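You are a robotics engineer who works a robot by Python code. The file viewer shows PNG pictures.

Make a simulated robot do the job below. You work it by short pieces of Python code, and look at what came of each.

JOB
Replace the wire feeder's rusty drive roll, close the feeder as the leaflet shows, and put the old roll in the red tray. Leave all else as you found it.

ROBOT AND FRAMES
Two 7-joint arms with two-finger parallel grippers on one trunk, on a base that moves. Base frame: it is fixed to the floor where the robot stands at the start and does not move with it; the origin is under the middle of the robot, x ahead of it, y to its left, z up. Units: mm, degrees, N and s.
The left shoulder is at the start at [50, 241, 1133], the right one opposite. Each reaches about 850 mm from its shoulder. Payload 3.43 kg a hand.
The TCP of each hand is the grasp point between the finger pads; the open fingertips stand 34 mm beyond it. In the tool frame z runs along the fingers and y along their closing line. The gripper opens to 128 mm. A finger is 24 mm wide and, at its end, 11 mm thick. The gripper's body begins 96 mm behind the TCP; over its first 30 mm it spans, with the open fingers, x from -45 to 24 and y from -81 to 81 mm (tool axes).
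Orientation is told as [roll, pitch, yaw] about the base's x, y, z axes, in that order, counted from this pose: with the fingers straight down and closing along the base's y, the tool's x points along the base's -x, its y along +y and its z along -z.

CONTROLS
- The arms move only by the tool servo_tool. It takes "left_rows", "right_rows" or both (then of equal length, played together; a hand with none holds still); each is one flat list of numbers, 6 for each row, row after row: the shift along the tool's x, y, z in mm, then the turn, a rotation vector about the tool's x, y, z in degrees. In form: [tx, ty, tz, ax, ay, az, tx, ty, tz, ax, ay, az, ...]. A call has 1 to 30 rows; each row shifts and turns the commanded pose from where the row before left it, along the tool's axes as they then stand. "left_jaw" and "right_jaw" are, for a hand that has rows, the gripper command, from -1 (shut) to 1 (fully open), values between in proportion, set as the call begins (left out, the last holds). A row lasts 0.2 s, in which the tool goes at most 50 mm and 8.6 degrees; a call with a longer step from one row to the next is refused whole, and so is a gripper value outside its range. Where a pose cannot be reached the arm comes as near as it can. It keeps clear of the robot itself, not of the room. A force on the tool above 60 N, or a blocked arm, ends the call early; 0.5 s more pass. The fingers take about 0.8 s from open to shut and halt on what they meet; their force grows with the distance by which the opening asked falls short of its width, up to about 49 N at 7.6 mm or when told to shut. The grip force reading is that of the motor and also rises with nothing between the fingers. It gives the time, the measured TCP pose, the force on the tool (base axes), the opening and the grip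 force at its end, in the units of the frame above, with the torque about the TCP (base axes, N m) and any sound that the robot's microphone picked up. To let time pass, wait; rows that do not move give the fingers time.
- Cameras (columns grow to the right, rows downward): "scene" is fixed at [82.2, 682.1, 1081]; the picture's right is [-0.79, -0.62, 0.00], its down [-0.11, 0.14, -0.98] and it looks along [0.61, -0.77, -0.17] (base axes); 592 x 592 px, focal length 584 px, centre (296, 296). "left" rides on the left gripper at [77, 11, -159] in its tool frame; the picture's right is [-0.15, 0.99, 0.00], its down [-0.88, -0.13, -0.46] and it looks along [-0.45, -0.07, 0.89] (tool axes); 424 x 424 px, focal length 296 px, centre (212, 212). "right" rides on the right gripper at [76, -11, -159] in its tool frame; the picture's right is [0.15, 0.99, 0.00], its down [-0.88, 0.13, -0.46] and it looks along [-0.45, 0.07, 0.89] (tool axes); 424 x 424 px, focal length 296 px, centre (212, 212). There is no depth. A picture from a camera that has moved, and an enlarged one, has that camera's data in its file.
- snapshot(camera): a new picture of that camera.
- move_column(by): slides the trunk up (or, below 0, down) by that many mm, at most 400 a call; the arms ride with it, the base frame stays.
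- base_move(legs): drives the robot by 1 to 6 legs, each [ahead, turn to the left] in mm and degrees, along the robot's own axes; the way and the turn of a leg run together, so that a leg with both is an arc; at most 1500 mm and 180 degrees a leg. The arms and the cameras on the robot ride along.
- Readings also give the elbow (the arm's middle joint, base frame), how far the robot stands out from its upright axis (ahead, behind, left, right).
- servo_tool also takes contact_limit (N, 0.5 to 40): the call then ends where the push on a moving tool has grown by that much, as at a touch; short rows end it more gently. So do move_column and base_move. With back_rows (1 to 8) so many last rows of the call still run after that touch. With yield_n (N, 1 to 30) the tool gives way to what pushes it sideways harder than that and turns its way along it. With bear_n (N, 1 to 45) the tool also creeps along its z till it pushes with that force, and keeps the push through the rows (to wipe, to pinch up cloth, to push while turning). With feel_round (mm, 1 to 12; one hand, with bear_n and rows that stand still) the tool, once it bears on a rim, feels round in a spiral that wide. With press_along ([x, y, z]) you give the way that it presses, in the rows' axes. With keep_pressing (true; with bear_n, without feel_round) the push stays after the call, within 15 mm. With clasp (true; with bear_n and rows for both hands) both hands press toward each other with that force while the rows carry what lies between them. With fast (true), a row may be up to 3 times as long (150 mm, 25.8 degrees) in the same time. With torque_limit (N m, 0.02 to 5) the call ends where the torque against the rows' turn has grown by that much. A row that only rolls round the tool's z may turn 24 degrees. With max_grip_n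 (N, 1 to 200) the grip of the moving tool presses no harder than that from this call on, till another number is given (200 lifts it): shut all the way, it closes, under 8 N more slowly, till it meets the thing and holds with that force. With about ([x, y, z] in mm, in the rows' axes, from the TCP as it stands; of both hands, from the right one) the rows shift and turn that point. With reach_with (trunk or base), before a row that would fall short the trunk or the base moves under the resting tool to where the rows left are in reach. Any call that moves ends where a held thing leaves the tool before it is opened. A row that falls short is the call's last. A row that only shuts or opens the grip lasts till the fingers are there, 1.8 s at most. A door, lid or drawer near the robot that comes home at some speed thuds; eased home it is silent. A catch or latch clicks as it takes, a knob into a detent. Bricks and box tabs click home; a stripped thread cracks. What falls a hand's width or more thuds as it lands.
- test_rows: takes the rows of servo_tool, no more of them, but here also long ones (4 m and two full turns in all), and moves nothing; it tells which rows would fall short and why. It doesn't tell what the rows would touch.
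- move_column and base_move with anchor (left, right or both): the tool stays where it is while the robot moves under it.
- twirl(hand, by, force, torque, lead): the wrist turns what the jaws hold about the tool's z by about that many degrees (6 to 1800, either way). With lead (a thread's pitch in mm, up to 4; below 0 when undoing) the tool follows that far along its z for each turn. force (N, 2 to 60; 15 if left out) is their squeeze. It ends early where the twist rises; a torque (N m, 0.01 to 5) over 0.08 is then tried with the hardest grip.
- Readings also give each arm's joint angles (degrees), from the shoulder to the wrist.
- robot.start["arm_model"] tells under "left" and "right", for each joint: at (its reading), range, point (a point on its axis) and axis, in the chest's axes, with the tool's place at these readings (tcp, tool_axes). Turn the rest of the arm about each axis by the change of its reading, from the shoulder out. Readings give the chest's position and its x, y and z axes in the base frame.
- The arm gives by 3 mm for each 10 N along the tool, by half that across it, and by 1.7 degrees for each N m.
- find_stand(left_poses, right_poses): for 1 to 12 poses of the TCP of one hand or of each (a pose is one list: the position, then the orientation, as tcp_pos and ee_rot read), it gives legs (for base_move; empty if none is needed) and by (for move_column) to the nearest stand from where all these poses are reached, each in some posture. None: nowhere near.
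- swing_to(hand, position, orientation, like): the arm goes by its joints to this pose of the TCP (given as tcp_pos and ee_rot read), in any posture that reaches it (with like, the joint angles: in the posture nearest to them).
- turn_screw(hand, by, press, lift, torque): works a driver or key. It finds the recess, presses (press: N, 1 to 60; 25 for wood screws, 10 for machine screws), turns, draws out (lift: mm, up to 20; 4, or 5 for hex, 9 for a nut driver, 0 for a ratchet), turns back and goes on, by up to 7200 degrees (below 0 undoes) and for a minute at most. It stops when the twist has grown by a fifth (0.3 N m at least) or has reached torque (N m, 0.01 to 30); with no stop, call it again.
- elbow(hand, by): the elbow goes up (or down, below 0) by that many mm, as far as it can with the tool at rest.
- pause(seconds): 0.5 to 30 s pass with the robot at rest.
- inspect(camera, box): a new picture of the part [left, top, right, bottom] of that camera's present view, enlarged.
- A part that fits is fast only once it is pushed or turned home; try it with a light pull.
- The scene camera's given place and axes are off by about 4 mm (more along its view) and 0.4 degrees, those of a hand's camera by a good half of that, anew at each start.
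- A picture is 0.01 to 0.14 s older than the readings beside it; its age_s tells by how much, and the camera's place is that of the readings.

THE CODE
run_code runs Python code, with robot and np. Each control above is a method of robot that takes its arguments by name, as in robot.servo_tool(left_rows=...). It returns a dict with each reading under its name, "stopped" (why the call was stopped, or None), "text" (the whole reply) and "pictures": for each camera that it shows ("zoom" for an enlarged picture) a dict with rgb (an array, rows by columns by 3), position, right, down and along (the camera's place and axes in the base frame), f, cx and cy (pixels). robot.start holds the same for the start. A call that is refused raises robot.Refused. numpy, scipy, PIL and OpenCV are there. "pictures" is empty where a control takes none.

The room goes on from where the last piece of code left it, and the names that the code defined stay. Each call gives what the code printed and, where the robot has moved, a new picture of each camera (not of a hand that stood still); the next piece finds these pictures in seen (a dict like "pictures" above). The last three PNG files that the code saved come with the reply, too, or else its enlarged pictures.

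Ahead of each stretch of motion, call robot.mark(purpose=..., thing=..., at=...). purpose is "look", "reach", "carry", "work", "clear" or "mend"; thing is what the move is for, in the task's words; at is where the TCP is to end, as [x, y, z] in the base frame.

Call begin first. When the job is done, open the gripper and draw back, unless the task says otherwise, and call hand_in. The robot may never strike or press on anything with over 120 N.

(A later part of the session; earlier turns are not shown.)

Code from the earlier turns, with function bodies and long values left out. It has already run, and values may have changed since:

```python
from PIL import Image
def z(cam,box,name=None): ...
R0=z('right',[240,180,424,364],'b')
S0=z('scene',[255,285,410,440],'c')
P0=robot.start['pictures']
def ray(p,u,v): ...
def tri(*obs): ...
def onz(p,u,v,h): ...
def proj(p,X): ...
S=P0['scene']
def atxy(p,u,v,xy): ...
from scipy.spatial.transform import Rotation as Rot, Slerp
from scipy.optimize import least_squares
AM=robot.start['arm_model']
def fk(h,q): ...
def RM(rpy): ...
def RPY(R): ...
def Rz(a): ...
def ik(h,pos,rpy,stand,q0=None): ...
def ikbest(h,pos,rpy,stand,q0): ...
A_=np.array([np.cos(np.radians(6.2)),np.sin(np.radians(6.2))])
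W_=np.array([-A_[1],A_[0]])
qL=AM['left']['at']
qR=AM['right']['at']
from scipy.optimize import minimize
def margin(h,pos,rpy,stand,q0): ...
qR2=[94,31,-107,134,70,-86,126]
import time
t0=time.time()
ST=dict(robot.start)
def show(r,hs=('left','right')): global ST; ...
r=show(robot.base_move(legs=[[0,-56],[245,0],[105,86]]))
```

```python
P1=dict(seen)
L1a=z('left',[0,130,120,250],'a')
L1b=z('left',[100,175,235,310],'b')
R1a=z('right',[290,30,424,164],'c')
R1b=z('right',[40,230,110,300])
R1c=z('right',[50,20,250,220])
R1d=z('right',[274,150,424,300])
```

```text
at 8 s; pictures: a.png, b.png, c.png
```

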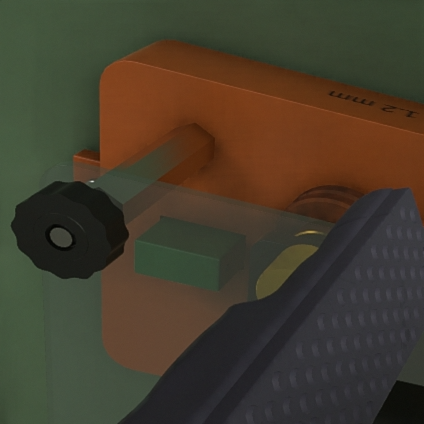

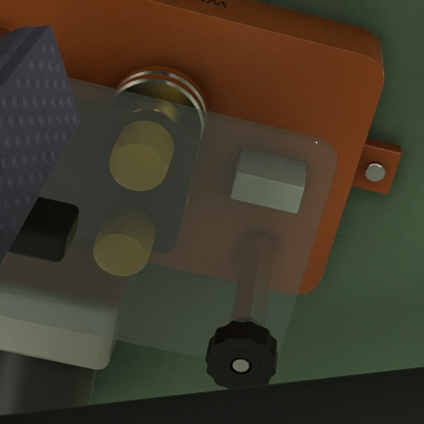

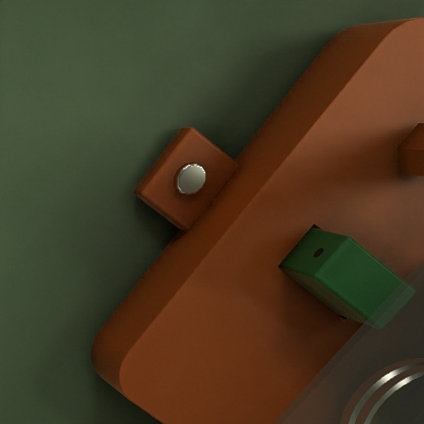

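```python
def sv(p,name,s=2,gain=1.0,marks=()):
    from PIL import ImageDraw
    a=(np.clip((p['rgb']/255.)**(1/gain),0,1)*255).astype(np.uint8)
    im=Image.fromarray(a);im=im.resize((int(im.width*s),int(im.height*s)),Image.BICUBIC)
    d=ImageDraw.Draw(im)
    for X in marks:
        X=np.array(X,float)
        if X.ndim==1:
            u,v=proj(p,X)*s;d.line([u-5,v,u+5,v],fill=(0,255,255));d.line([u,v-5,u,v+5],fill=(0,255,255))
        else:
            for u,v in proj(p,X)*s: d.ellipse([u-.8,v-.8,u+.8,v+.8],fill=(0,255,255))
    im.save(name+'.png')
print('nutR',tri((L1a,61.5,237),(S0,497.5,79.5)))
print('nutL',tri((L1b,240.5,365.5),(S0,118,137)))
print('capFL',tri((L1b,138,166),(S0,323,196)))
print('capBL',tri((L1b,121,253),(S0,232,182)))
print('screwL',tri((L1b,375,172),(S0,143,438)))
print('screwR',tri((R1a,191,179),(R0,45.5,241)))
sv(R1b,'a',1);sv(R1c,'b',1);sv(R1d,'c',1)
```

```text
nutR (array([ 558.8 , -166.54,  893.42]), [1.58, 1.58])
nutL (array([617.25,  27.93, 894.2 ]), [0.24, 0.24])
capFL (array([562.69, -34.76, 866.35]), [0.61, 0.61])
capBL (array([604.3 , -30.24, 866.69]), [0.5, 0.5])
screwL (array([571.24,  69.01, 793.52]), [0.69, 0.69])
screwR (array([ 602.79, -205.69,  783.01]), [0.42, 0.42])
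at 8 s; pictures: a.png, b.png, c.png
```

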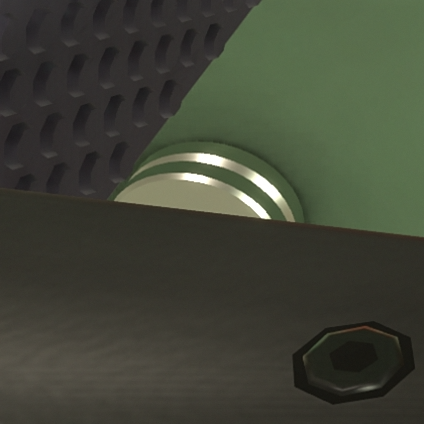

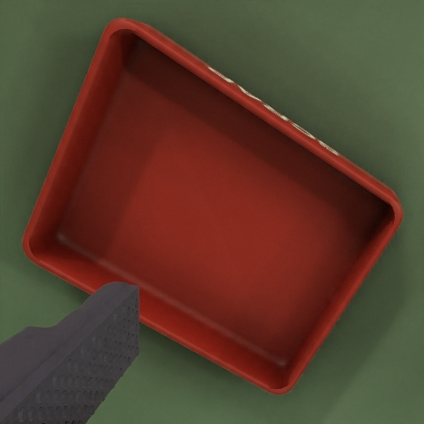

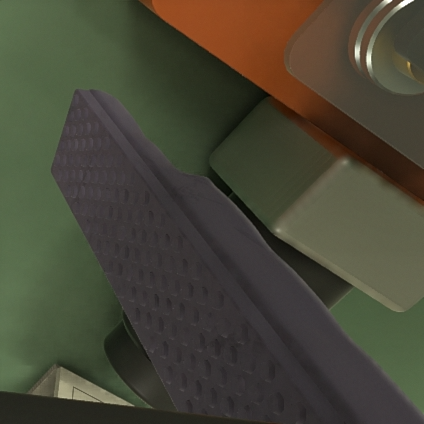

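```python
CMD={}
def meas(h): return np.array(ST[h+'_tcp_pos'],float),RM(ST[h+'_ee_rot'])
def sync(h): CMD[h]=meas(h)
sync('left');sync('right')
def jawv(w): return float(np.clip(w/64.-1,-1,1))
def path(h,wps,vmax=42,blend=25,acc=16,rmax=8.0):
    p0,R0_=CMD[h];P=[p0];RR=[R0_]
    for w in wps:
        P.append(np.array(w[0],float))
        o=w[1] if len(w)>1 else None
        RR.append(RR[-1] if o is None else (np.array(o) if np.ndim(o)==2 else RM(o if np.ndim(o) else [0,0,o])))
    n=len(P)-1
    sl=Slerp(np.arange(n+1),Rot.from_matrix(RR))
    L=[np.linalg.norm(P[i+1]-P[i]) for i in range(n)]
    ts=np.linspace(0,n,400*n+1)
    X=np.array([np.interp(ts,np.arange(n+1),[p[k] for p in P]) for k in range(3)]).T
    for i in range(1,n):
        if min(L[i-1],L[i])<1e-3: continue
        a=min(blend/L[i-1],0.45);b=min(blend/L[i],0.45)
        A=P[i]+(P[i-1]-P[i])*a;B=P[i]+(P[i+1]-P[i])*b
        m=(ts>=i-a)&(ts<=i+b);s=np.interp(ts[m],[i-a,i,i+b],[0,.5,1])[:,None]
        X[m]=(1-s)**2*A+2*s*(1-s)*P[i]+s**2*B
    Rs=sl(ts)
    dr=np.degrees((Rs[:-1].inv()*Rs[1:]).magnitude())
    ds=np.maximum(np.linalg.norm(np.diff(X,axis=0),axis=1),dr*vmax/rmax)+1e-9
    S_=np.r_[0,np.cumsum(ds)];T=S_[-1]
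    N=1
    while True:
        k=np.arange(N);st=np.minimum(vmax,acc*np.minimum(k+0.7,N-k-0.4))
        if st.sum()>=T: break
        N+=1
    ss=np.cumsum(st)*T/st.sum();tt=np.clip(np.interp(ss,S_,ts),0,n)
    return [(np.array([np.interp(t,ts,X[:,k]) for k in range(3)]),sl(t).as_matrix()) for t in tt]
def torows(h,poses):
    p,R=CMD[h];rows=[]
    for q,Q in poses:
        rows+=list(R.T@(q-p))+list(np.degrees(Rot.from_matrix(R.T@Q).as_rotvec()));p,R=q,Q
    return [float(x) for x in rows]
LOG=[]
def run(moves,jaws={},pre=0,post=0,**kw):
    n=max(len(v) for v in moves.values());args={}
    for h,ps in moves.items():
        ps=[CMD[h]]*pre+ps+[ps[-1]]*(n-len(ps)+post)
        args[h+'_rows']=torows(h,ps)
        if jaws.get(h) is not None: args[h+'_jaw']=jawv(jaws[h])
    r=robot.servo_tool(**args,**kw);show(r,tuple(moves))
    for h,ps in moves.items():
        CMD[h]=ps[-1];p,R=meas(h)
        print('  >',h,'cmd',CMD[h][0],RPY(CMD[h][1]),'meas-cmd',p-CMD[h][0],np.degrees(Rot.from_matrix(R@CMD[h][1].T).as_rotvec()),'STOP' if r['stopped'] else '',r['stopped'] or '')
        LOG.append((h,CMD[h],(p,R)))
        if r['stopped']: sync(h)
    return r
def go(h,wps,jaw=None,vmax=42,blend=25,acc=16,**kw):
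    return run({h:path(h,wps,vmax,blend,acc)},{h:jaw},**kw)
def test(h,wps,**kw):
    r=robot.test_rows(**{h+'_rows':torows(h,path(h,wps,**kw))});print(r['text'])
def grip(h,w,n=1,**kw): return run({h:[CMD[h]]*n},{h:w},**kw)
def camtool(p,h):
    t,R=meas(h);return R.T@(p['position']-t),R.T@p['right'],R.T@p['down'],R.T@p['along']
print(camtool(P1['left'],'left'));print(camtool(P1['right'],'right'))
FL128a=z('left',[80,165,150,235]);FL128b=z('left',[285,135,355,205])
FR128a=z('right',[75,135,145,205]);FR128b=z('right',[270,165,340,235])
robot.mark(purpose='reach',thing='left nut',at=[617,28,918])
r=go('left',[([617.2,28,950],30)],jaw=52)
```

```text
(array([  76.29,   12.01, -162.08]), array([-0.15,  0.99, -0.  ]), array([-0.88, -0.13, -0.46]), array([-0.45, -0.06,  0.89]))
(array([  73.73,  -11.47, -159.5 ]), array([ 0.15,  0.99, -0.  ]), array([-0.88,  0.13, -0.46]), array([-0.45,  0.07,  0.89]))
time: 9.7 | left_tcp_pos: [618.1, 28.1, 950.2] | left_ee_rot: [0.3, 0.1, 30.0] | left_ft_force: [-0.2, 0.4, 0.5] | left_torque: [0.02, -0.04, -0.01] | left_width: 52.4 | left_finger_force: 0.0 | left_joint angles: [103.4, 14.1, -98.0, 86.8, -76.7, 86.5, -108.6] | left_elbow: [380.2, 211.3, 1199.9] | left joints allow a turn about the tool's z of: [60.0, -310.0] | chest position: [228.7, -220.7, 1133.3]
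  > left cmd [617.2  28.  950. ] [ 0.  0. 30.] meas-cmd [0.9 0.1 0.2] [ 0.21  0.24 -0.  ]
at 10 s; pictures: scene, left, 037_zoom.png, 038_zoom.png, 039_zoom.png
```

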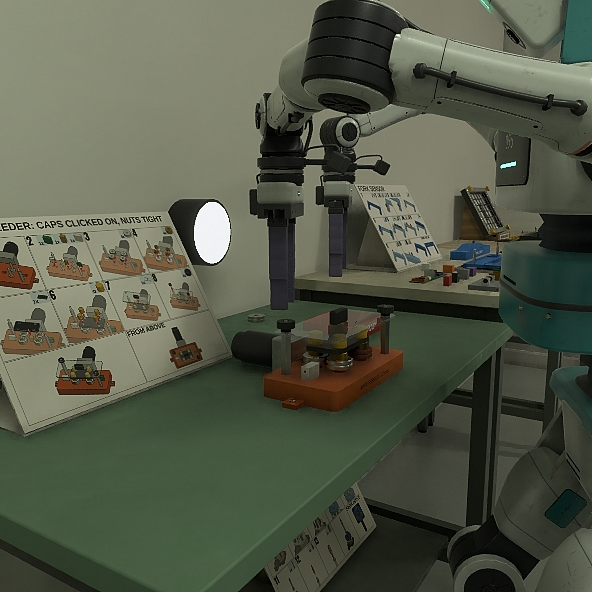

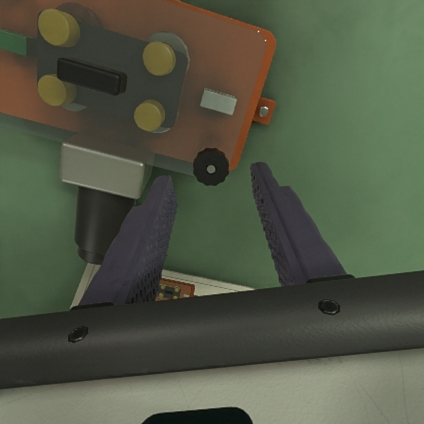

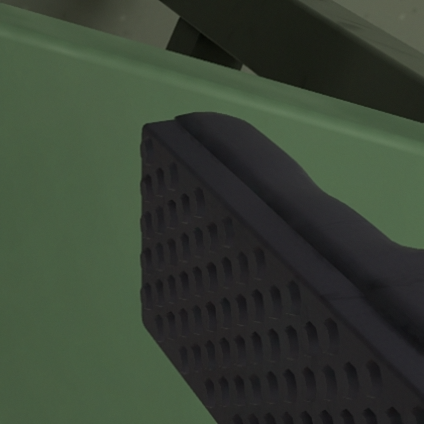

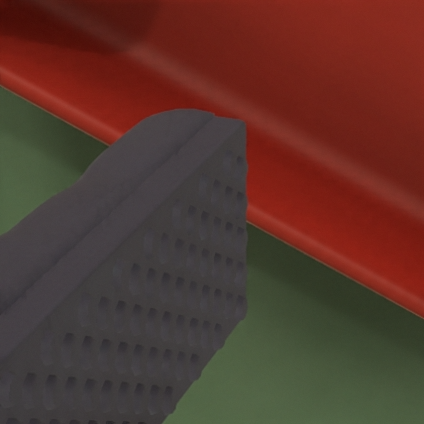

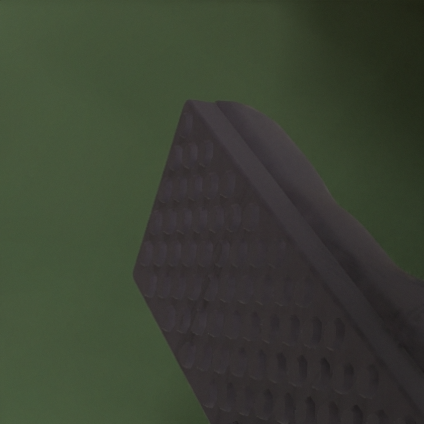

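```python
P2=dict(seen)
print(camtool(P2['left'],'left'))
POSE2=meas('left')
FL52a=z('left',[135,160,205,230]);FL52b=z('left',[230,150,300,220])
L2n=z('left',[176,132,246,202]);L2all=z('left',[20,0,200,180]);L2s=z('left',[225,75,295,145])
S2=z('scene',[250,270,320,340])
def mosaic(ps,name,gain=1.6,cols=2):
    ims=[(np.clip((p['rgb']/255.)**(1/gain),0,1)*255).astype(np.uint8) for p in ps]
    rows=[np.hstack(ims[i:i+cols]) for i in range(0,len(ims),cols)]
    Image.fromarray(np.vstack(rows)).save(name+'.png')
mosaic([FL128a,FL128b,FL52a,FL52b],'a')
mosaic([L2n,L2all,L2s,L2s],'b')
sv(S2,'c',1,1.5)
print(camtool(FL52a,'left'))
```

```text
(array([  76.45,   12.71, -159.4 ]), array([-0.15,  0.99, -0.  ]), array([-0.88, -0.13, -0.45]), array([-0.45, -0.07,  0.89]))
(array([  76.45,   12.71, -159.4 ]), array([-0.15,  0.99, -0.  ]), array([-0.88, -0.13, -0.45]), array([-0.45, -0.07,  0.89]))
at 10 s; pictures: a.png, b.png, c.png
```

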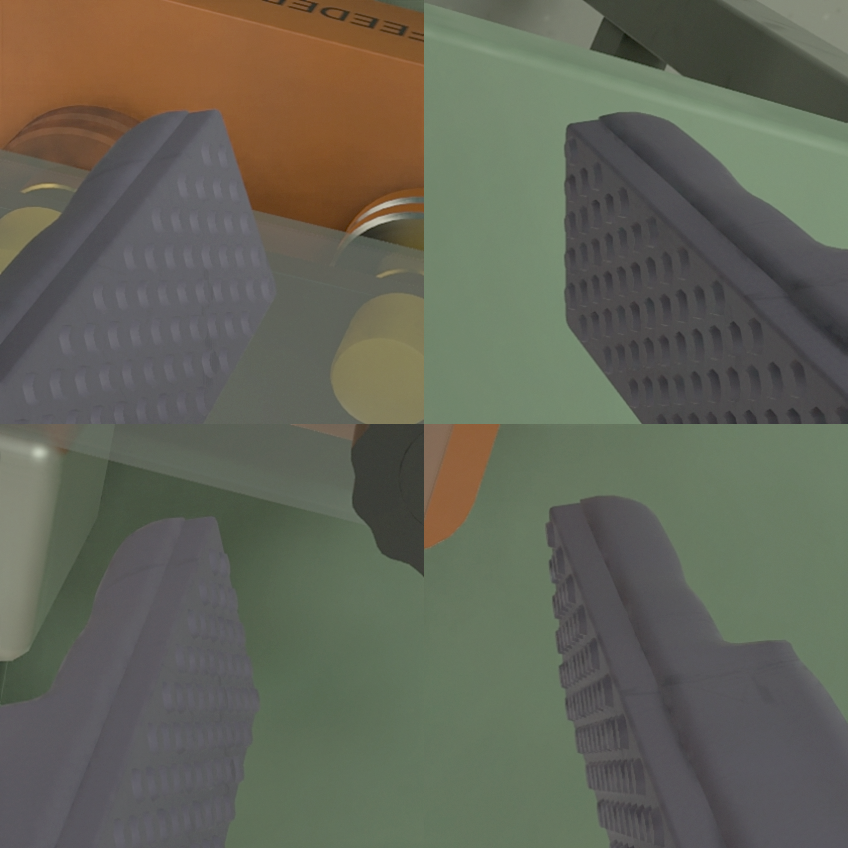

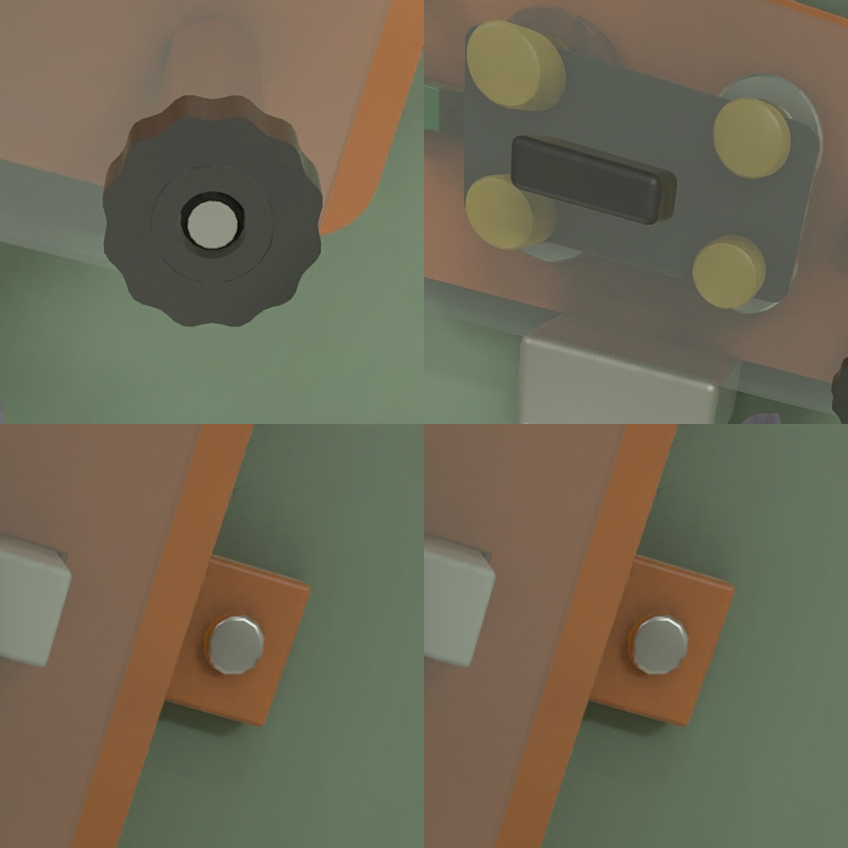

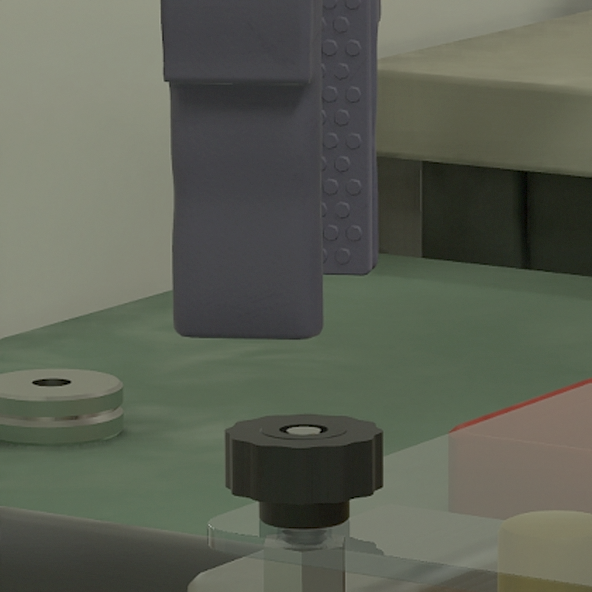

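```python
def orth(r,d,a):
    U,_,V=np.linalg.svd(np.array([r,d,a],float).T);return U@V
def nomR(h,pairs):
    return Rot.from_matrix([RM(rpy).T@orth(p['right'],p['down'],p['along']) for p,rpy in pairs]).mean().as_matrix()
NOM={'left':(np.array([77,11.3,-159.3]),nomR('left',[(P0['left'],[0,-.05,.05]),(P1['left'],[-.1,-.05,30]),(P2['left'],[.25,0,30])])),
     'right':(np.array([75.8,-11,-159]),nomR('right',[(P0['right'],[0,.05,0]),(P1['right'],[0,0,29.9])])),
     'scene':(np.array(S['position']),orth(S['right'],S['down'],S['along']))}
VIEW={'l0':('left',np.array([293.,89,1013.5]),RM([0,-.1,.1])),'r0':('right',np.array([404.4,-307.2,956.6]),RM([0,.1,0])),
      'l1':('left',np.array([436.8,2.4,1012.8]),RM([-.2,-.1,30])),'r1':('right',np.array([731.6,-286.3,956.3]),RM([0,0,29.9])),
      'l2':('left',)+POSE2}
G0=dict(cx=(588,30),cy=(-69,30),yaw=(6,5),pu=(92,10),pv=(40,10),ru=(38,10),rv=(21,5),zn=(893,10),zc=(866,10),su=(138,10),zs=(792,10),hw=(11.5,1),zt=(33.7,.5),yo=(0,1))
def FP(g,u,v,zz):
    c,s=np.cos(np.radians(g['yaw'])),np.sin(np.radians(g['yaw']))
    return np.array([g['cx']+v*c+u*s,g['cy']+v*s-u*c,zz])
PT=dict(nutL=lambda g:FP(g,-g['pu'],g['pv'],g['zn']),nutR=lambda g:FP(g,g['pu'],-g['pv'],g['zn']),
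 FL=lambda g:FP(g,-g['ru'],-g['rv'],g['zc']),BL=lambda g:FP(g,-g['ru'],g['rv'],g['zc']),FR=lambda g:FP(g,g['ru'],-g['rv'],g['zc']),BR=lambda g:FP(g,g['ru'],g['rv'],g['zc']),
 sL=lambda g:FP(g,-g['su'],0,g['zs']),sR=lambda g:FP(g,g['su'],0,g['zs']))
OBS=[]
def ob(view,p,u,v,pt,sig=1.5): OBS.append((view,(u-p['cx'])/p['f'],(v-p['cy'])/p['f'],pt,np.hypot(sig/p['f'],0.0002 if view=='scene' else 0.0005)))
for p,w,sy,n,f_,vw in ((FL128a,128,-1,(218,110),(276,293),'l1'),(FL128b,128,1,(143,124),(143,322),'l1'),(FL52a,52.3,-1,(216,93),(258,276),'l2'),(FL52b,52.3,1,(126,83),None,'l2'),(FR128a,128,-1,(246,120),(246,315),'r1'),(FR128b,128,1,(188,99),(133,275),'r1')):
    ob(vw,p,*n,('pad',vw,1,sy,w),2)
    if f_: ob(vw,p,*f_,('pad',vw,-1,sy,w),3)
ob('l1',L1a,61.5,237,'nutR');ob('l1',L1b,240.5,365.5,'nutL');ob('l1',L1b,138,166,'FL',3);ob('l1',L1b,121,253,'BL',3);ob('l1',L1b,375,172,'sL')
ob('scene',S0,497.5,79.5,'nutR');ob('scene',S2,303.5,430,'nutL');ob('scene',S0,323,196,'FL',2);ob('scene',S0,232,182,'BL',2);ob('scene',S0,143,438,'sL');ob('scene',S0,402,159,'FR',2)
ob('r1',R1a,191,179,'sR');ob('r0',R0,45.5,241,'sR')
ob('l2',L2n,212.5,224.5,'nutL');ob('l2',L2s,236,221.5,'sL')
for n,(u,v) in dict(FR=(504,64),BR=(503,212),FL=(748,138),BL=(725,275)).items(): ob('l2',L2all,u-424,v,n,2)
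SOL={}
def unpack(x):
    i=0;M={};V={}
    for k,(sp,sr) in dict(left=(2,.25),right=(2,.25),scene=(4,.4)).items():
        M[k]=(NOM[k][0]+x[i:i+3]*sp,NOM[k][1]@Rot.from_rotvec(np.radians(x[i+3:i+6]*sr)).as_matrix());i+=6
    for k,(h,p,R) in VIEW.items():
        V[k]=(h,p+x[i:i+3]*.45,R@Rot.from_rotvec(np.radians(x[i+3:i+6]*.1)).as_matrix());i+=6
    g={k:m+s*x[i+j] for j,(k,(m,s)) in enumerate(G0.items())}
    return M,V,g
def resid(x):
    M,V,g=unpack(x);out=[]
    for vw,a,b,pt,sg in OBS:
        if vw=='scene': o,Rc=M['scene']
        else: h,p,R=V[vw];o=p+R@M[h][0];Rc=R@M[h][1]
        if isinstance(pt,tuple):
            _,p,R=V[pt[1]]
            X=p+R@(np.array([pt[2]*g['hw'],pt[3]*(pt[4]/2+g['yo']),g['zt']]) if pt[0]=='pad' else pt[2](g))
        else: X=PT[pt](g)
        d=Rc.T@(X-o);out+=[(d[0]/d[2]-a)/sg,(d[1]/d[2]-b)/sg]
    return np.r_[out,x]
def ba(verbose=True):
    global G,MOUNT,VV
    n=18+6*len(VIEW)+len(G0)
    s=least_squares(resid,np.zeros(n));MOUNT,VV,G=unpack(s.x)
    sd=np.sqrt(np.diag(np.linalg.inv(s.jac.T@s.jac)))
    if verbose:
        print({k:(round(float(v),2),round(float(sd[n-len(G0)+j]*G0[k][1]),2)) for j,(k,v) in enumerate(G.items())})
        print({k:v[0] for k,v in MOUNT.items()},s.x[:18]);print('cost',s.cost,len(OBS)*2)
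        r=s.fun[:2*len(OBS)].reshape(-1,2)
        print([(o[0],o[3] if isinstance(o[3],str) else o[3][:4],e) for o,e in zip(OBS,r) if np.abs(e).max()>2])
def fix(p,h=None,pose=None):
    q=dict(p)
    if h in (None,'scene'): o,Rc=MOUNT['scene']
    else:
        if h in VV: h,t,R=VV[h]
        else: t,R=pose if pose is not None else meas(h)
        o=t+R@MOUNT[h][0];Rc=R@MOUNT[h][1]
    q.update(position=o,right=Rc[:,0],down=Rc[:,1],along=Rc[:,2]);return q
ob('scene',S2,371,275,('pad','l2',1,-1,52.3),3)
ba()
h,p,R=VV['l2'];print(p,RPY(R),'nut in tool',R.T@(PT['nutL'](G)-p),PT['nutL'](G),PT['nutR'](G))
```

```text
{'cx': (584.76, 0.49), 'cy': (-69.94, 0.47), 'yaw': (5.98, 0.18), 'pu': (91.91, 0.33), 'pv': (39.74, 0.34), 'ru': (35.85, 0.3), 'rv': (20.81, 0.26), 'zn': (893.02, 0.79), 'zc': (865.82, 0.91), 'su': (136.97, 0.44), 'zs': (791.59, 0.97), 'hw': (11.68, 0.11), 'zt': (33.61, 0.47), 'yo': (0.88, 0.19)}
{'left': array([  76.01,   10.46, -154.51]), 'right': array([  77.86,   -9.52, -162.11]), 'scene': array([  80.23,  683.97, 1081.85])} [-0.5  -0.42  2.39 -0.81  0.08  0.51  1.03  0.74 -1.55 -0.47  0.68  0.25
 -0.49  0.47  0.21 -0.21  0.48  0.3 ]
cost 11.655175535224643 62
[]
[618.08  28.01 949.9 ] [ 0.29  0.08 30.  ] nut in tool [ 4.03 -0.69 56.89] [614.72  25.61 893.02] [ 554.8  -165.49  893.02]
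at 10 s; pictures: none, as the robot has not moved
```

```python
def blendcmd(h,k=0.4):
    p,R=meas(h);c,C=CMD[h]
    CMD[h]=(c+k*(p-c),Rot.from_rotvec(k*Rot.from_matrix(R@C.T).as_rotvec()).as_matrix()@C)
blendcmd('left',0.6)
robot.mark(purpose='reach',thing='left nut',at=[614.6,25.6,915.5])
r=go('left',[([614.6,25.6,940],30),([614.6,25.6,915.5],30)],vmax=20)
POSE3=meas('left')
L3n=z('left',[160,130,270,240]);S3=z('scene',[250,280,320,350]);L3all=z('left',[0,0,190,190])
sv(L3n,'a',1,1.5);sv(S3,'b',1,1.5);sv(L3all,'c',1,1.5)
```

```text
time: 10.8 | left_tcp_pos: [613.1, 26.3, 914.9] | left_ee_rot: [-0.3, 0.0, 30.0] | left_ft_force: [0.2, -0.6, 0.4] | left_torque: [0.01, 0.01, 0.03] | left_width: 52.4 | left_finger_force: 0.1 | left_joint angles: [100.4, 14.8, -99.8, 89.3, -79.8, 83.0, -106.9] | left_elbow: [382.0, 216.0, 1183.0] | left joints allow a turn about the tool's z of: [60.0, -300.0] | chest position: [228.7, -220.8, 1133.3]
  > left cmd [614.6  25.6 915.5] [ 0.  0. 30.] meas-cmd [-1.5  0.7 -0.6] [-0.26 -0.15  0.  ]
at 11 s; pictures: scene, left, a.png, b.png, c.png
```

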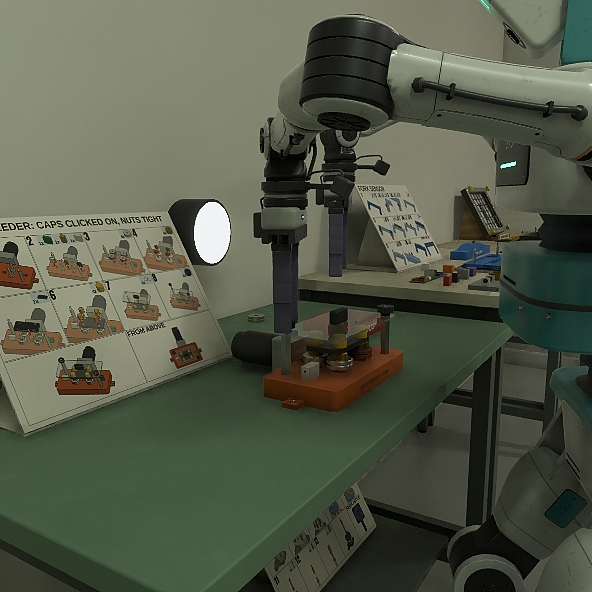

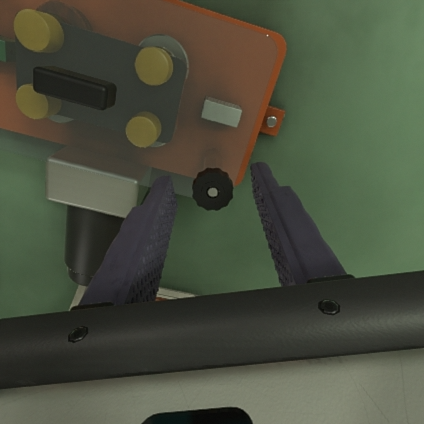

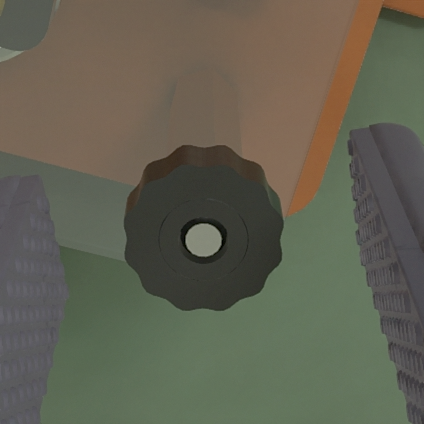

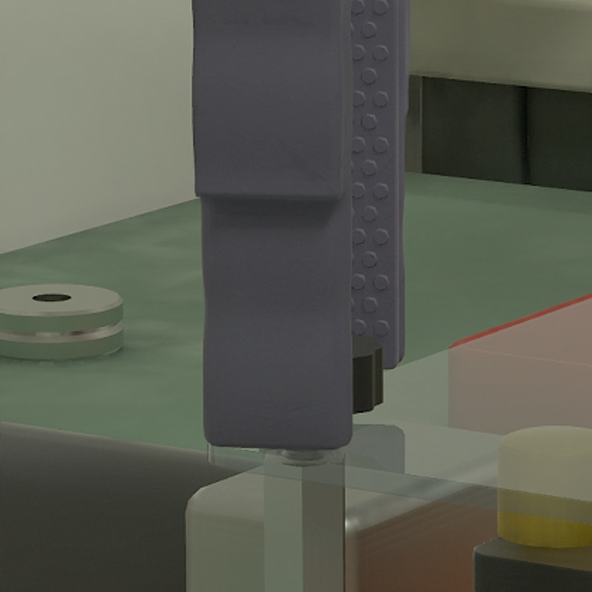

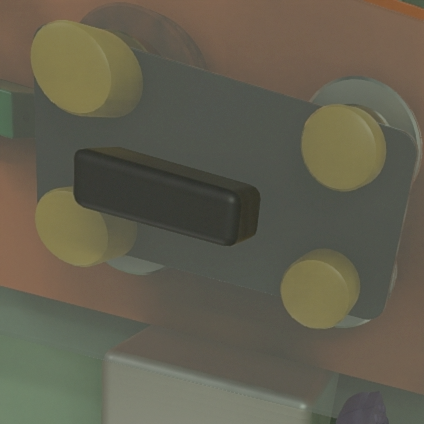

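```python
VIEW['l3']=('left',)+POSE3
ob('l3',L3n,203.5,240,'nutL');ob('scene',S3,399,370,('pad','l3',1,-1,52.3),3)
for n,(u,v) in dict(FR=(71,66),FL=(339,148),BL=(317,294)).items(): ob('l3',L3all,u,v,n,2)
ba()
h,p,R=VV['l3'];print(p,RPY(R),'nut in tool',R.T@(PT['nutL'](G)-p),PT['nutL'](G),PT['nutR'](G))
def fkpose(h,st=None):
    st=st or ST
    a,R,_=fk(h,st[h+'_joint angles']);C=np.array(st['chest axes']).T
    return C@a+st['chest position'],RPY(C@R)
print(fkpose('left'))
print(camtool(L3n,'left'))
```

```text
{'cx': (584.42, 0.4), 'cy': (-69.61, 0.4), 'yaw': (6.07, 0.17), 'pu': (91.86, 0.32), 'pv': (39.85, 0.32), 'ru': (35.97, 0.24), 'rv': (20.85, 0.21), 'zn': (892.32, 0.7), 'zc': (865.14, 0.81), 'su': (137.15, 0.43), 'zs': (790.99, 0.9), 'hw': (11.68, 0.11), 'zt': (33.59, 0.47), 'yo': (0.82, 0.18)}
{'left': array([  75.67,    9.97, -154.39]), 'right': array([  77.67,   -9.52, -161.96]), 'scene': array([  79.44,  684.33, 1081.84])} [-0.67 -0.67  2.46 -0.47  0.55  0.54  0.93  0.74 -1.48 -0.34  0.71  0.24
 -0.69  0.56  0.21 -0.31  0.41  0.24]
cost 16.967725637261307 72
[]
[613.66  26.02 915.3 ] [-0.32 -0.01 30.01] nut in tool [-0.54 -0.27 22.99] [614.33  25.95 892.32] [ 554.51 -165.17  892.32]
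(array([613.92,  24.97, 916.47]), array([-0.11, -0.04, 29.94]))
(array([  75.83,   10.61, -161.56]), array([-0.15,  0.99, -0.  ]), array([-0.88, -0.13, -0.46]), array([-0.45, -0.07,  0.89]))
at 11 s; pictures: none, as the robot has not moved
```

```python
robot.mark(purpose='work',thing='left nut',at=[614,26,917])
r=show(robot.twirl(hand='left',by=-360,force=20,torque=1.0,lead=-1.0),('left',))
L4n=z('left',[160,130,270,240]);S4=z('scene',[250,280,320,350])
sv(L4n,'a',1,1.5);sv(S4,'b',1,1.5)
```

```text
time: 24.7 | left_tcp_pos: [614.5, 25.6, 919.2] | left_ee_rot: [0.4, 0.0, -149.6] | left_ft_force: [-0.3, -0.3, 0.9] | left_mean force: [0.07, -0.24, -1.76] | left_torque: [-0.01, 0.02, -0.01] | left_width: 41.8 | left_finger_force: 0.1 | left_joint angles: [103.5, 14.3, -103.4, 89.1, -76.5, 80.2, 72.6] | left_elbow: [382.0, 211.0, 1198.6] | chest position: [228.7, -220.7, 1133.4] | fingers rolled: -360.0 | strokes: 3
at 25 s; pictures: scene, left, a.png, b.png
```

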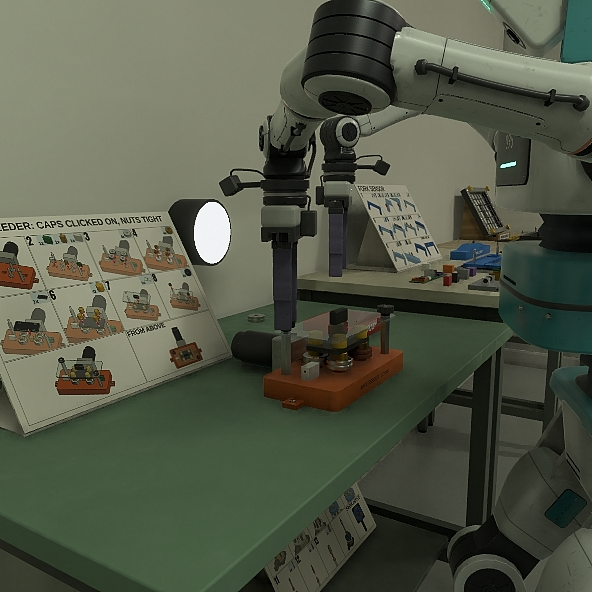

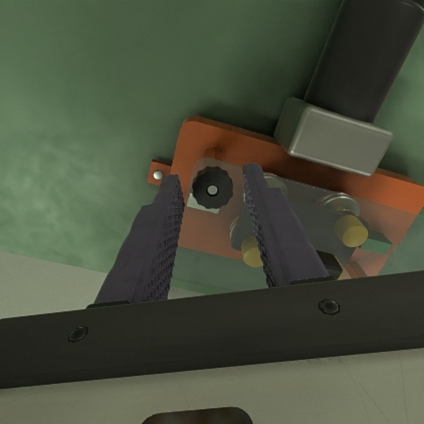

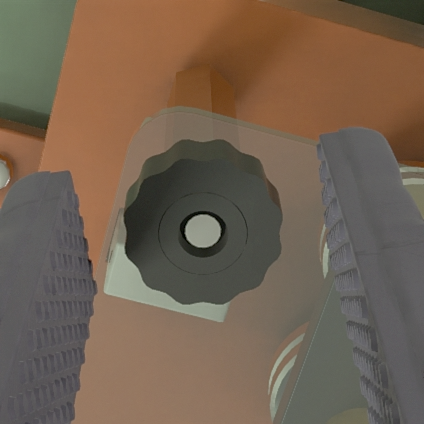

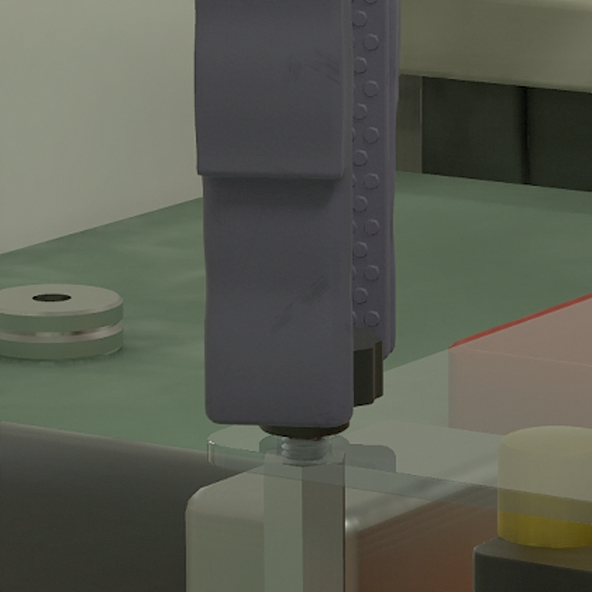

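```python
VIEW['l4']=('left',)+meas('left')
ob('l4',L4n,202.5,231,'nutL')
L4s=z('left',[125,140,195,210]);L4b=z('left',[310,185,380,255])
mosaic([L4s,L4b],'c')
sync('left')
c=CMD['left'][0]
r=run({'left':[(c-[0,0,3.0],RM([0.15,0,-149.6]))]})
r=show(robot.twirl(hand='left',by=-720,force=20,torque=1.0,lead=-1.2),('left',))
L5n=z('left',[160,130,270,240]);S5=z('scene',[250,280,320,350])
sv(L5n,'a',1,1.5);sv(S5,'b',1,1.5)
```

```text
time: 25.2 | left_tcp_pos: [615.3, 28.2, 914.1] | left_ee_rot: [0.3, 0.0, -149.6] | left_ft_force: [0.2, -0.8, 0.6] | left_torque: [0.03, 0.0, 0.0] | left_width: 41.8 | left_finger_force: 0.0 | left_joint angles: [103.2, 14.2, -103.6, 89.0, -76.8, 79.9, 72.6] | left_elbow: [381.8, 212.2, 1200.3] | left joints allow a turn about the tool's z of: [240.0, -100.0] | chest position: [228.8, -220.7, 1133.3]
  > left cmd [614.5  25.6 916.2] [   0.15    0.   -149.6 ] meas-cmd [ 0.8  2.6 -2.1] [-0.13 -0.08 -0.  ]  
time: 56.6 | left_tcp_pos: [615.5, 26.3, 921.1] | left_ee_rot: [-0.4, 0.0, -149.3] | left_ft_force: [-0.4, 0.1, 0.6] | left_mean force: [-0.86, 0.59, -2.64] | left_torque: [-0.01, 0.03, 0.01] | left_width: 41.8 | left_finger_force: 0.1 | left_joint angles: [93.2, 14.7, -90.0, 88.3, -86.9, 91.4, 74.4] | left_elbow: [385.4, 214.1, 1150.7] | chest position: [228.8, -220.7, 1133.4] | fingers rolled: -720.0 | strokes: 5
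at 57 s; pictures: scene, c.png, a.png, b.png
```

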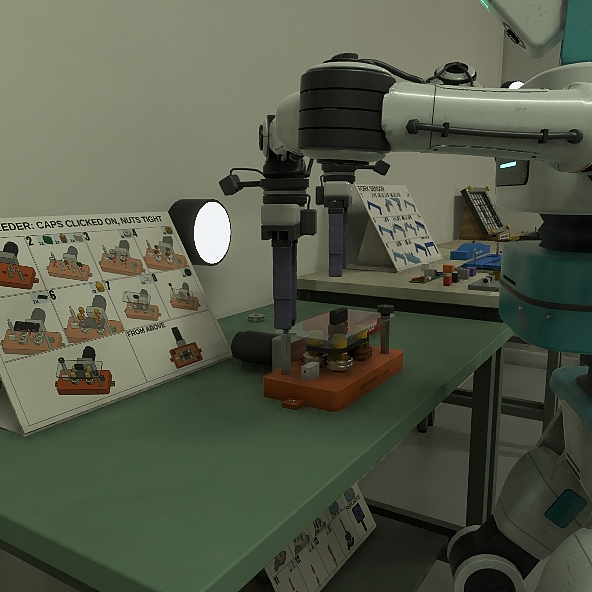

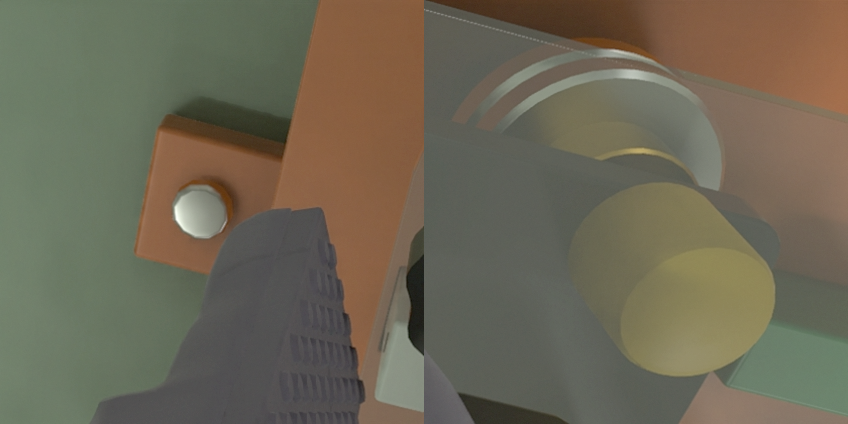

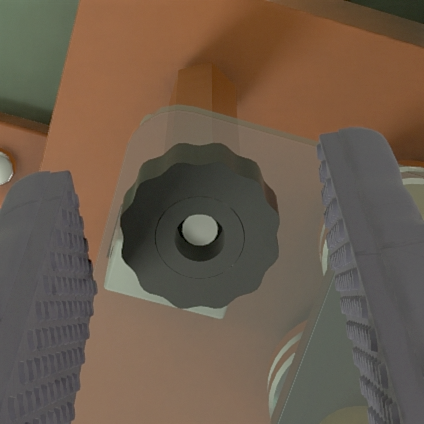

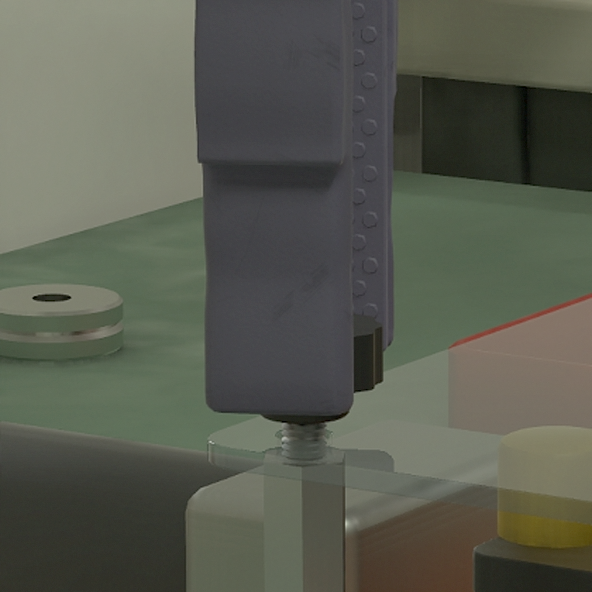

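```python
ob('l4',L4s,200,211,'sL');ob('l4',L4b,698-424,312,'BR',3)
r=show(robot.twirl(hand='left',by=-1800,force=20,torque=1.0,lead=-1.25),('left',))
L5n=z('left',[160,130,270,240]);S5=z('scene',[250,280,320,350])
sv(L5n,'a',1,1.5);sv(S5,'b',1,1.5)
```

```text
time: 75.5 | left_tcp_pos: [615.0, 26.1, 925.3] | left_ee_rot: [-0.6, 0.3, -69.3] | left_ft_force: [0.2, -0.3, 0.4] | left_torque: [0.04, 0.01, 0.04] | left_width: 27.0 | left_finger_force: 17.5 | left_joint angles: [91.6, 14.5, -86.6, 87.7, -88.3, 94.3, 154.2] | left_elbow: [385.9, 215.4, 1141.8] | chest position: [228.7, -220.7, 1133.3] | fingers rolled: -440.0 | strokes: 3 | stopped: it has come off its thread and is still held
at 76 s; pictures: scene, left, a.png, b.png
```

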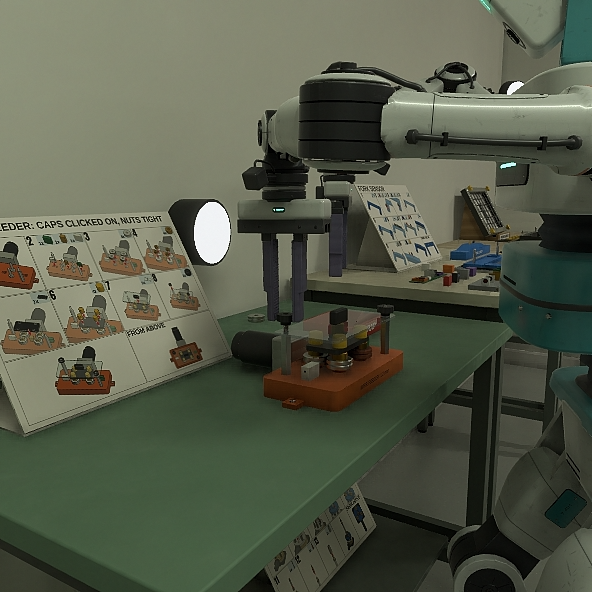

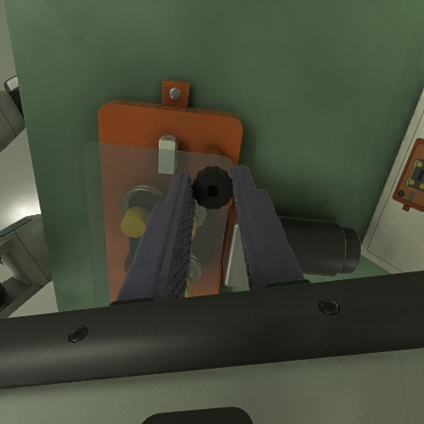

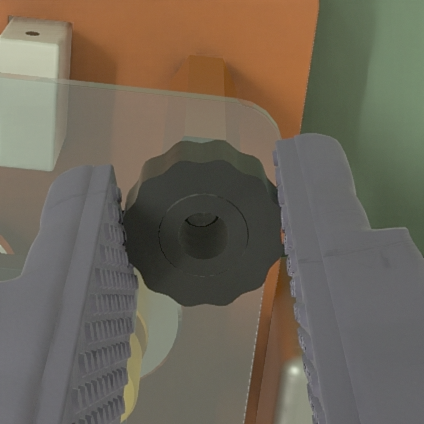

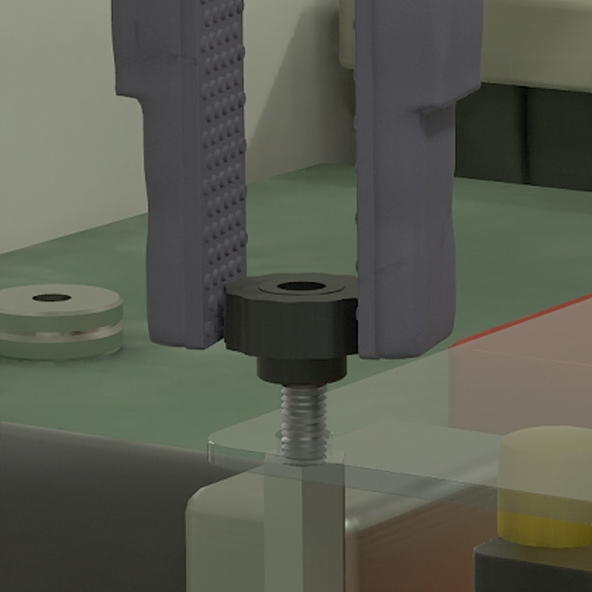

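```python
print(fkpose('left'))
VIEW['l5']=('left',)+meas('left')
L5s=z('left',[140,58,210,128]);L5c=z('left',[100,185,170,255]);L5m=z('left',[130,60,270,200])
mosaic([L5s,L5c],'c')
NUTL_OFF=meas('left');NUTL_IMG=L5n
sync('left')
c=CMD['left'][0]
robot.mark(purpose='carry',thing='left nut',at=[540,125,818])
r=go('left',[(c+[0,0,28],),([560,118,925],[-.2,.1,-80]),([540,125,880],[-.2,.1,-84]),([540,125,824],)],blend=18,acc=12)
print(fkpose('left'))
p=z('scene',[230,350,330,450]);sv(p,'b',1,1.5)
```

```text
(array([616.22,  24.8 , 927.61]), array([ -0.47,   0.26, -69.25]))
time: 77.8 | left_tcp_pos: [538.2, 124.7, 823.5] | left_ee_rot: [-0.1, 0.2, -83.9] | left_ft_force: [0.4, 0.2, -0.3] | left_torque: [0.0, -0.01, 0.01] | left_width: 26.3 | left_finger_force: 47.2 | left_joint angles: [80.5, 36.8, -91.3, 103.4, -99.1, 85.3, 133.3] | left_elbow: [289.7, 292.2, 1088.3] | left joints allow a turn about the tool's z of: [300.0, -40.0] | chest position: [228.7, -220.8, 1133.3]
  > left cmd [540. 125. 824.] [ -0.2   0.1 -84. ] meas-cmd [-1.8 -0.3 -0.5] [ 0.11 -0.09  0.1 ]  
(array([538.64, 124.14, 824.52]), array([ -0.19,   0.24, -83.92]))
at 78 s; pictures: scene, left, c.png, b.png
```

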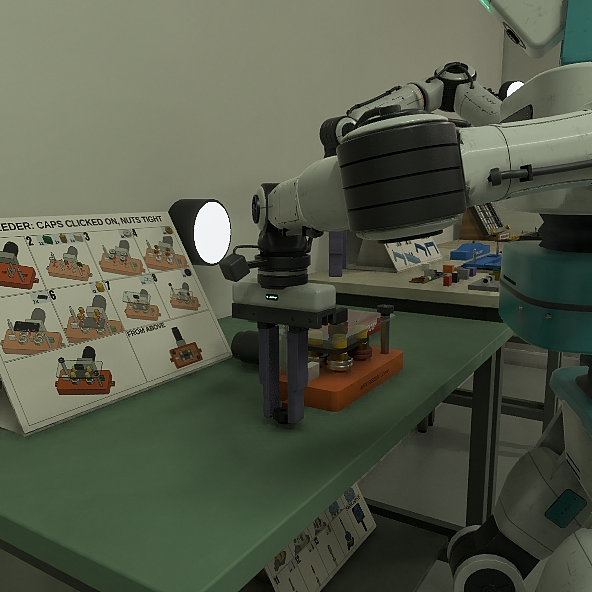

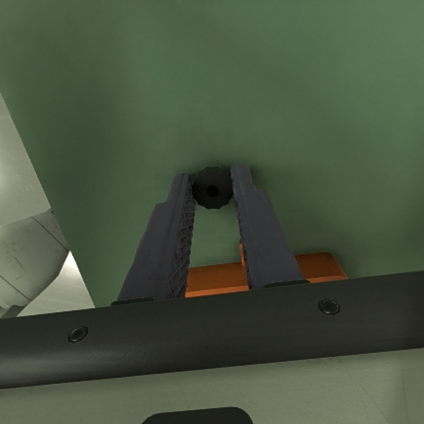

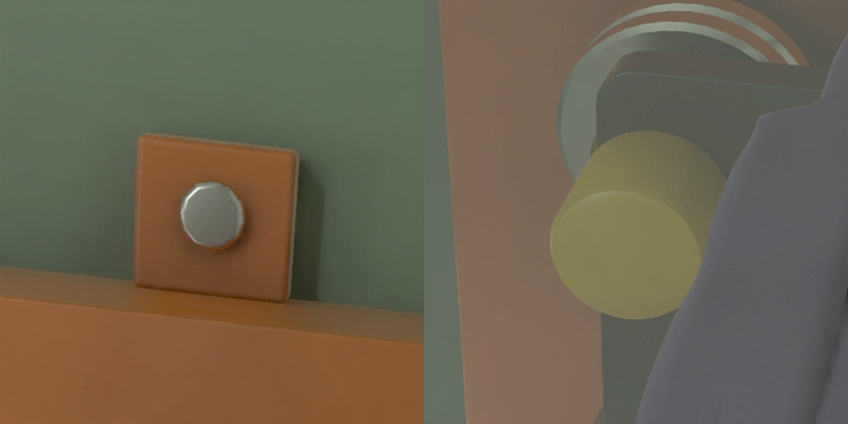

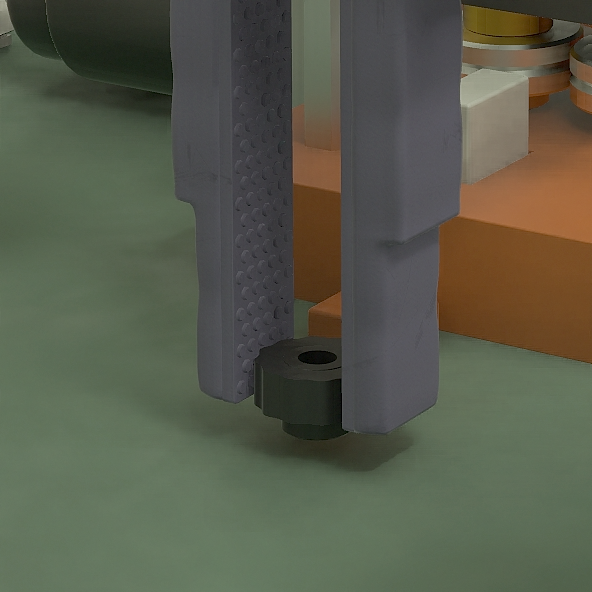

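```python
ob('l5',L5s,212,214.5,'sL');ob('l5',L5c,627-424,254.5,'FL',3)
def down(h,d,step=1.3,lim=3,**kw):
    c,C=CMD[h];n=int(np.ceil(abs(d)/step))
    return run({h:[(c-np.array([0,0,d*(i+1)/n]),C) for i in range(n)]},contact_limit=lim,**kw)
r=down('left',12)
ba()
```

```text
time: 79.6 | left_tcp_pos: [540.4, 123.9, 819.4] | left_ee_rot: [-0.1, 0.2, -83.9] | left_ft_force: [-0.3, 0.7, 0.5] | left_torque: [0.03, 0.04, 0.01] | left_width: 26.3 | left_finger_force: 46.9 | left_joint angles: [80.1, 36.5, -91.4, 102.9, -99.5, 85.0, 133.2] | left_elbow: [290.6, 284.9, 1085.6] | left joints allow a turn about the tool's z of: [300.0, -40.0] | chest position: [228.7, -220.8, 1133.3] | stopped in row 6 (left hand): the force on the tool changed by as much as was asked; the commanded pose now lies on the row's line, as far along as the tool got
  > left cmd [540. 125. 812.] [ -0.2   0.1 -84. ] meas-cmd [ 0.4 -1.1  7.4] [ 0.11 -0.09  0.1 ] STOP stopped in row 6 (left hand): the force on the tool changed by as much as was asked; the commanded pose now lies on the row's line, as far along as the tool got
{'cx': (584.43, 0.29), 'cy': (-69.73, 0.3), 'yaw': (6.09, 0.13), 'pu': (91.97, 0.26), 'pv': (39.82, 0.22), 'ru': (36.13, 0.21), 'rv': (20.83, 0.19), 'zn': (892.36, 0.65), 'zc': (865.25, 0.72), 'su': (137.0, 0.34), 'zs': (790.92, 0.84), 'hw': (11.66, 0.11), 'zt': (33.57, 0.47), 'yo': (0.77, 0.17)}
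{'left': array([  75.4 ,   10.48, -154.22]), 'right': array([  77.61,   -9.53, -161.84]), 'scene': array([  79.3 ,  684.27, 1081.85])} [-0.8  -0.41  2.54 -0.36 -0.03  0.34  0.9   0.73 -1.42 -0.34  0.73  0.24
 -0.72  0.54  0.21 -0.3   0.39  0.16]
cost 20.357925995411904 82
[]
at 80 s; pictures: scene, left
```

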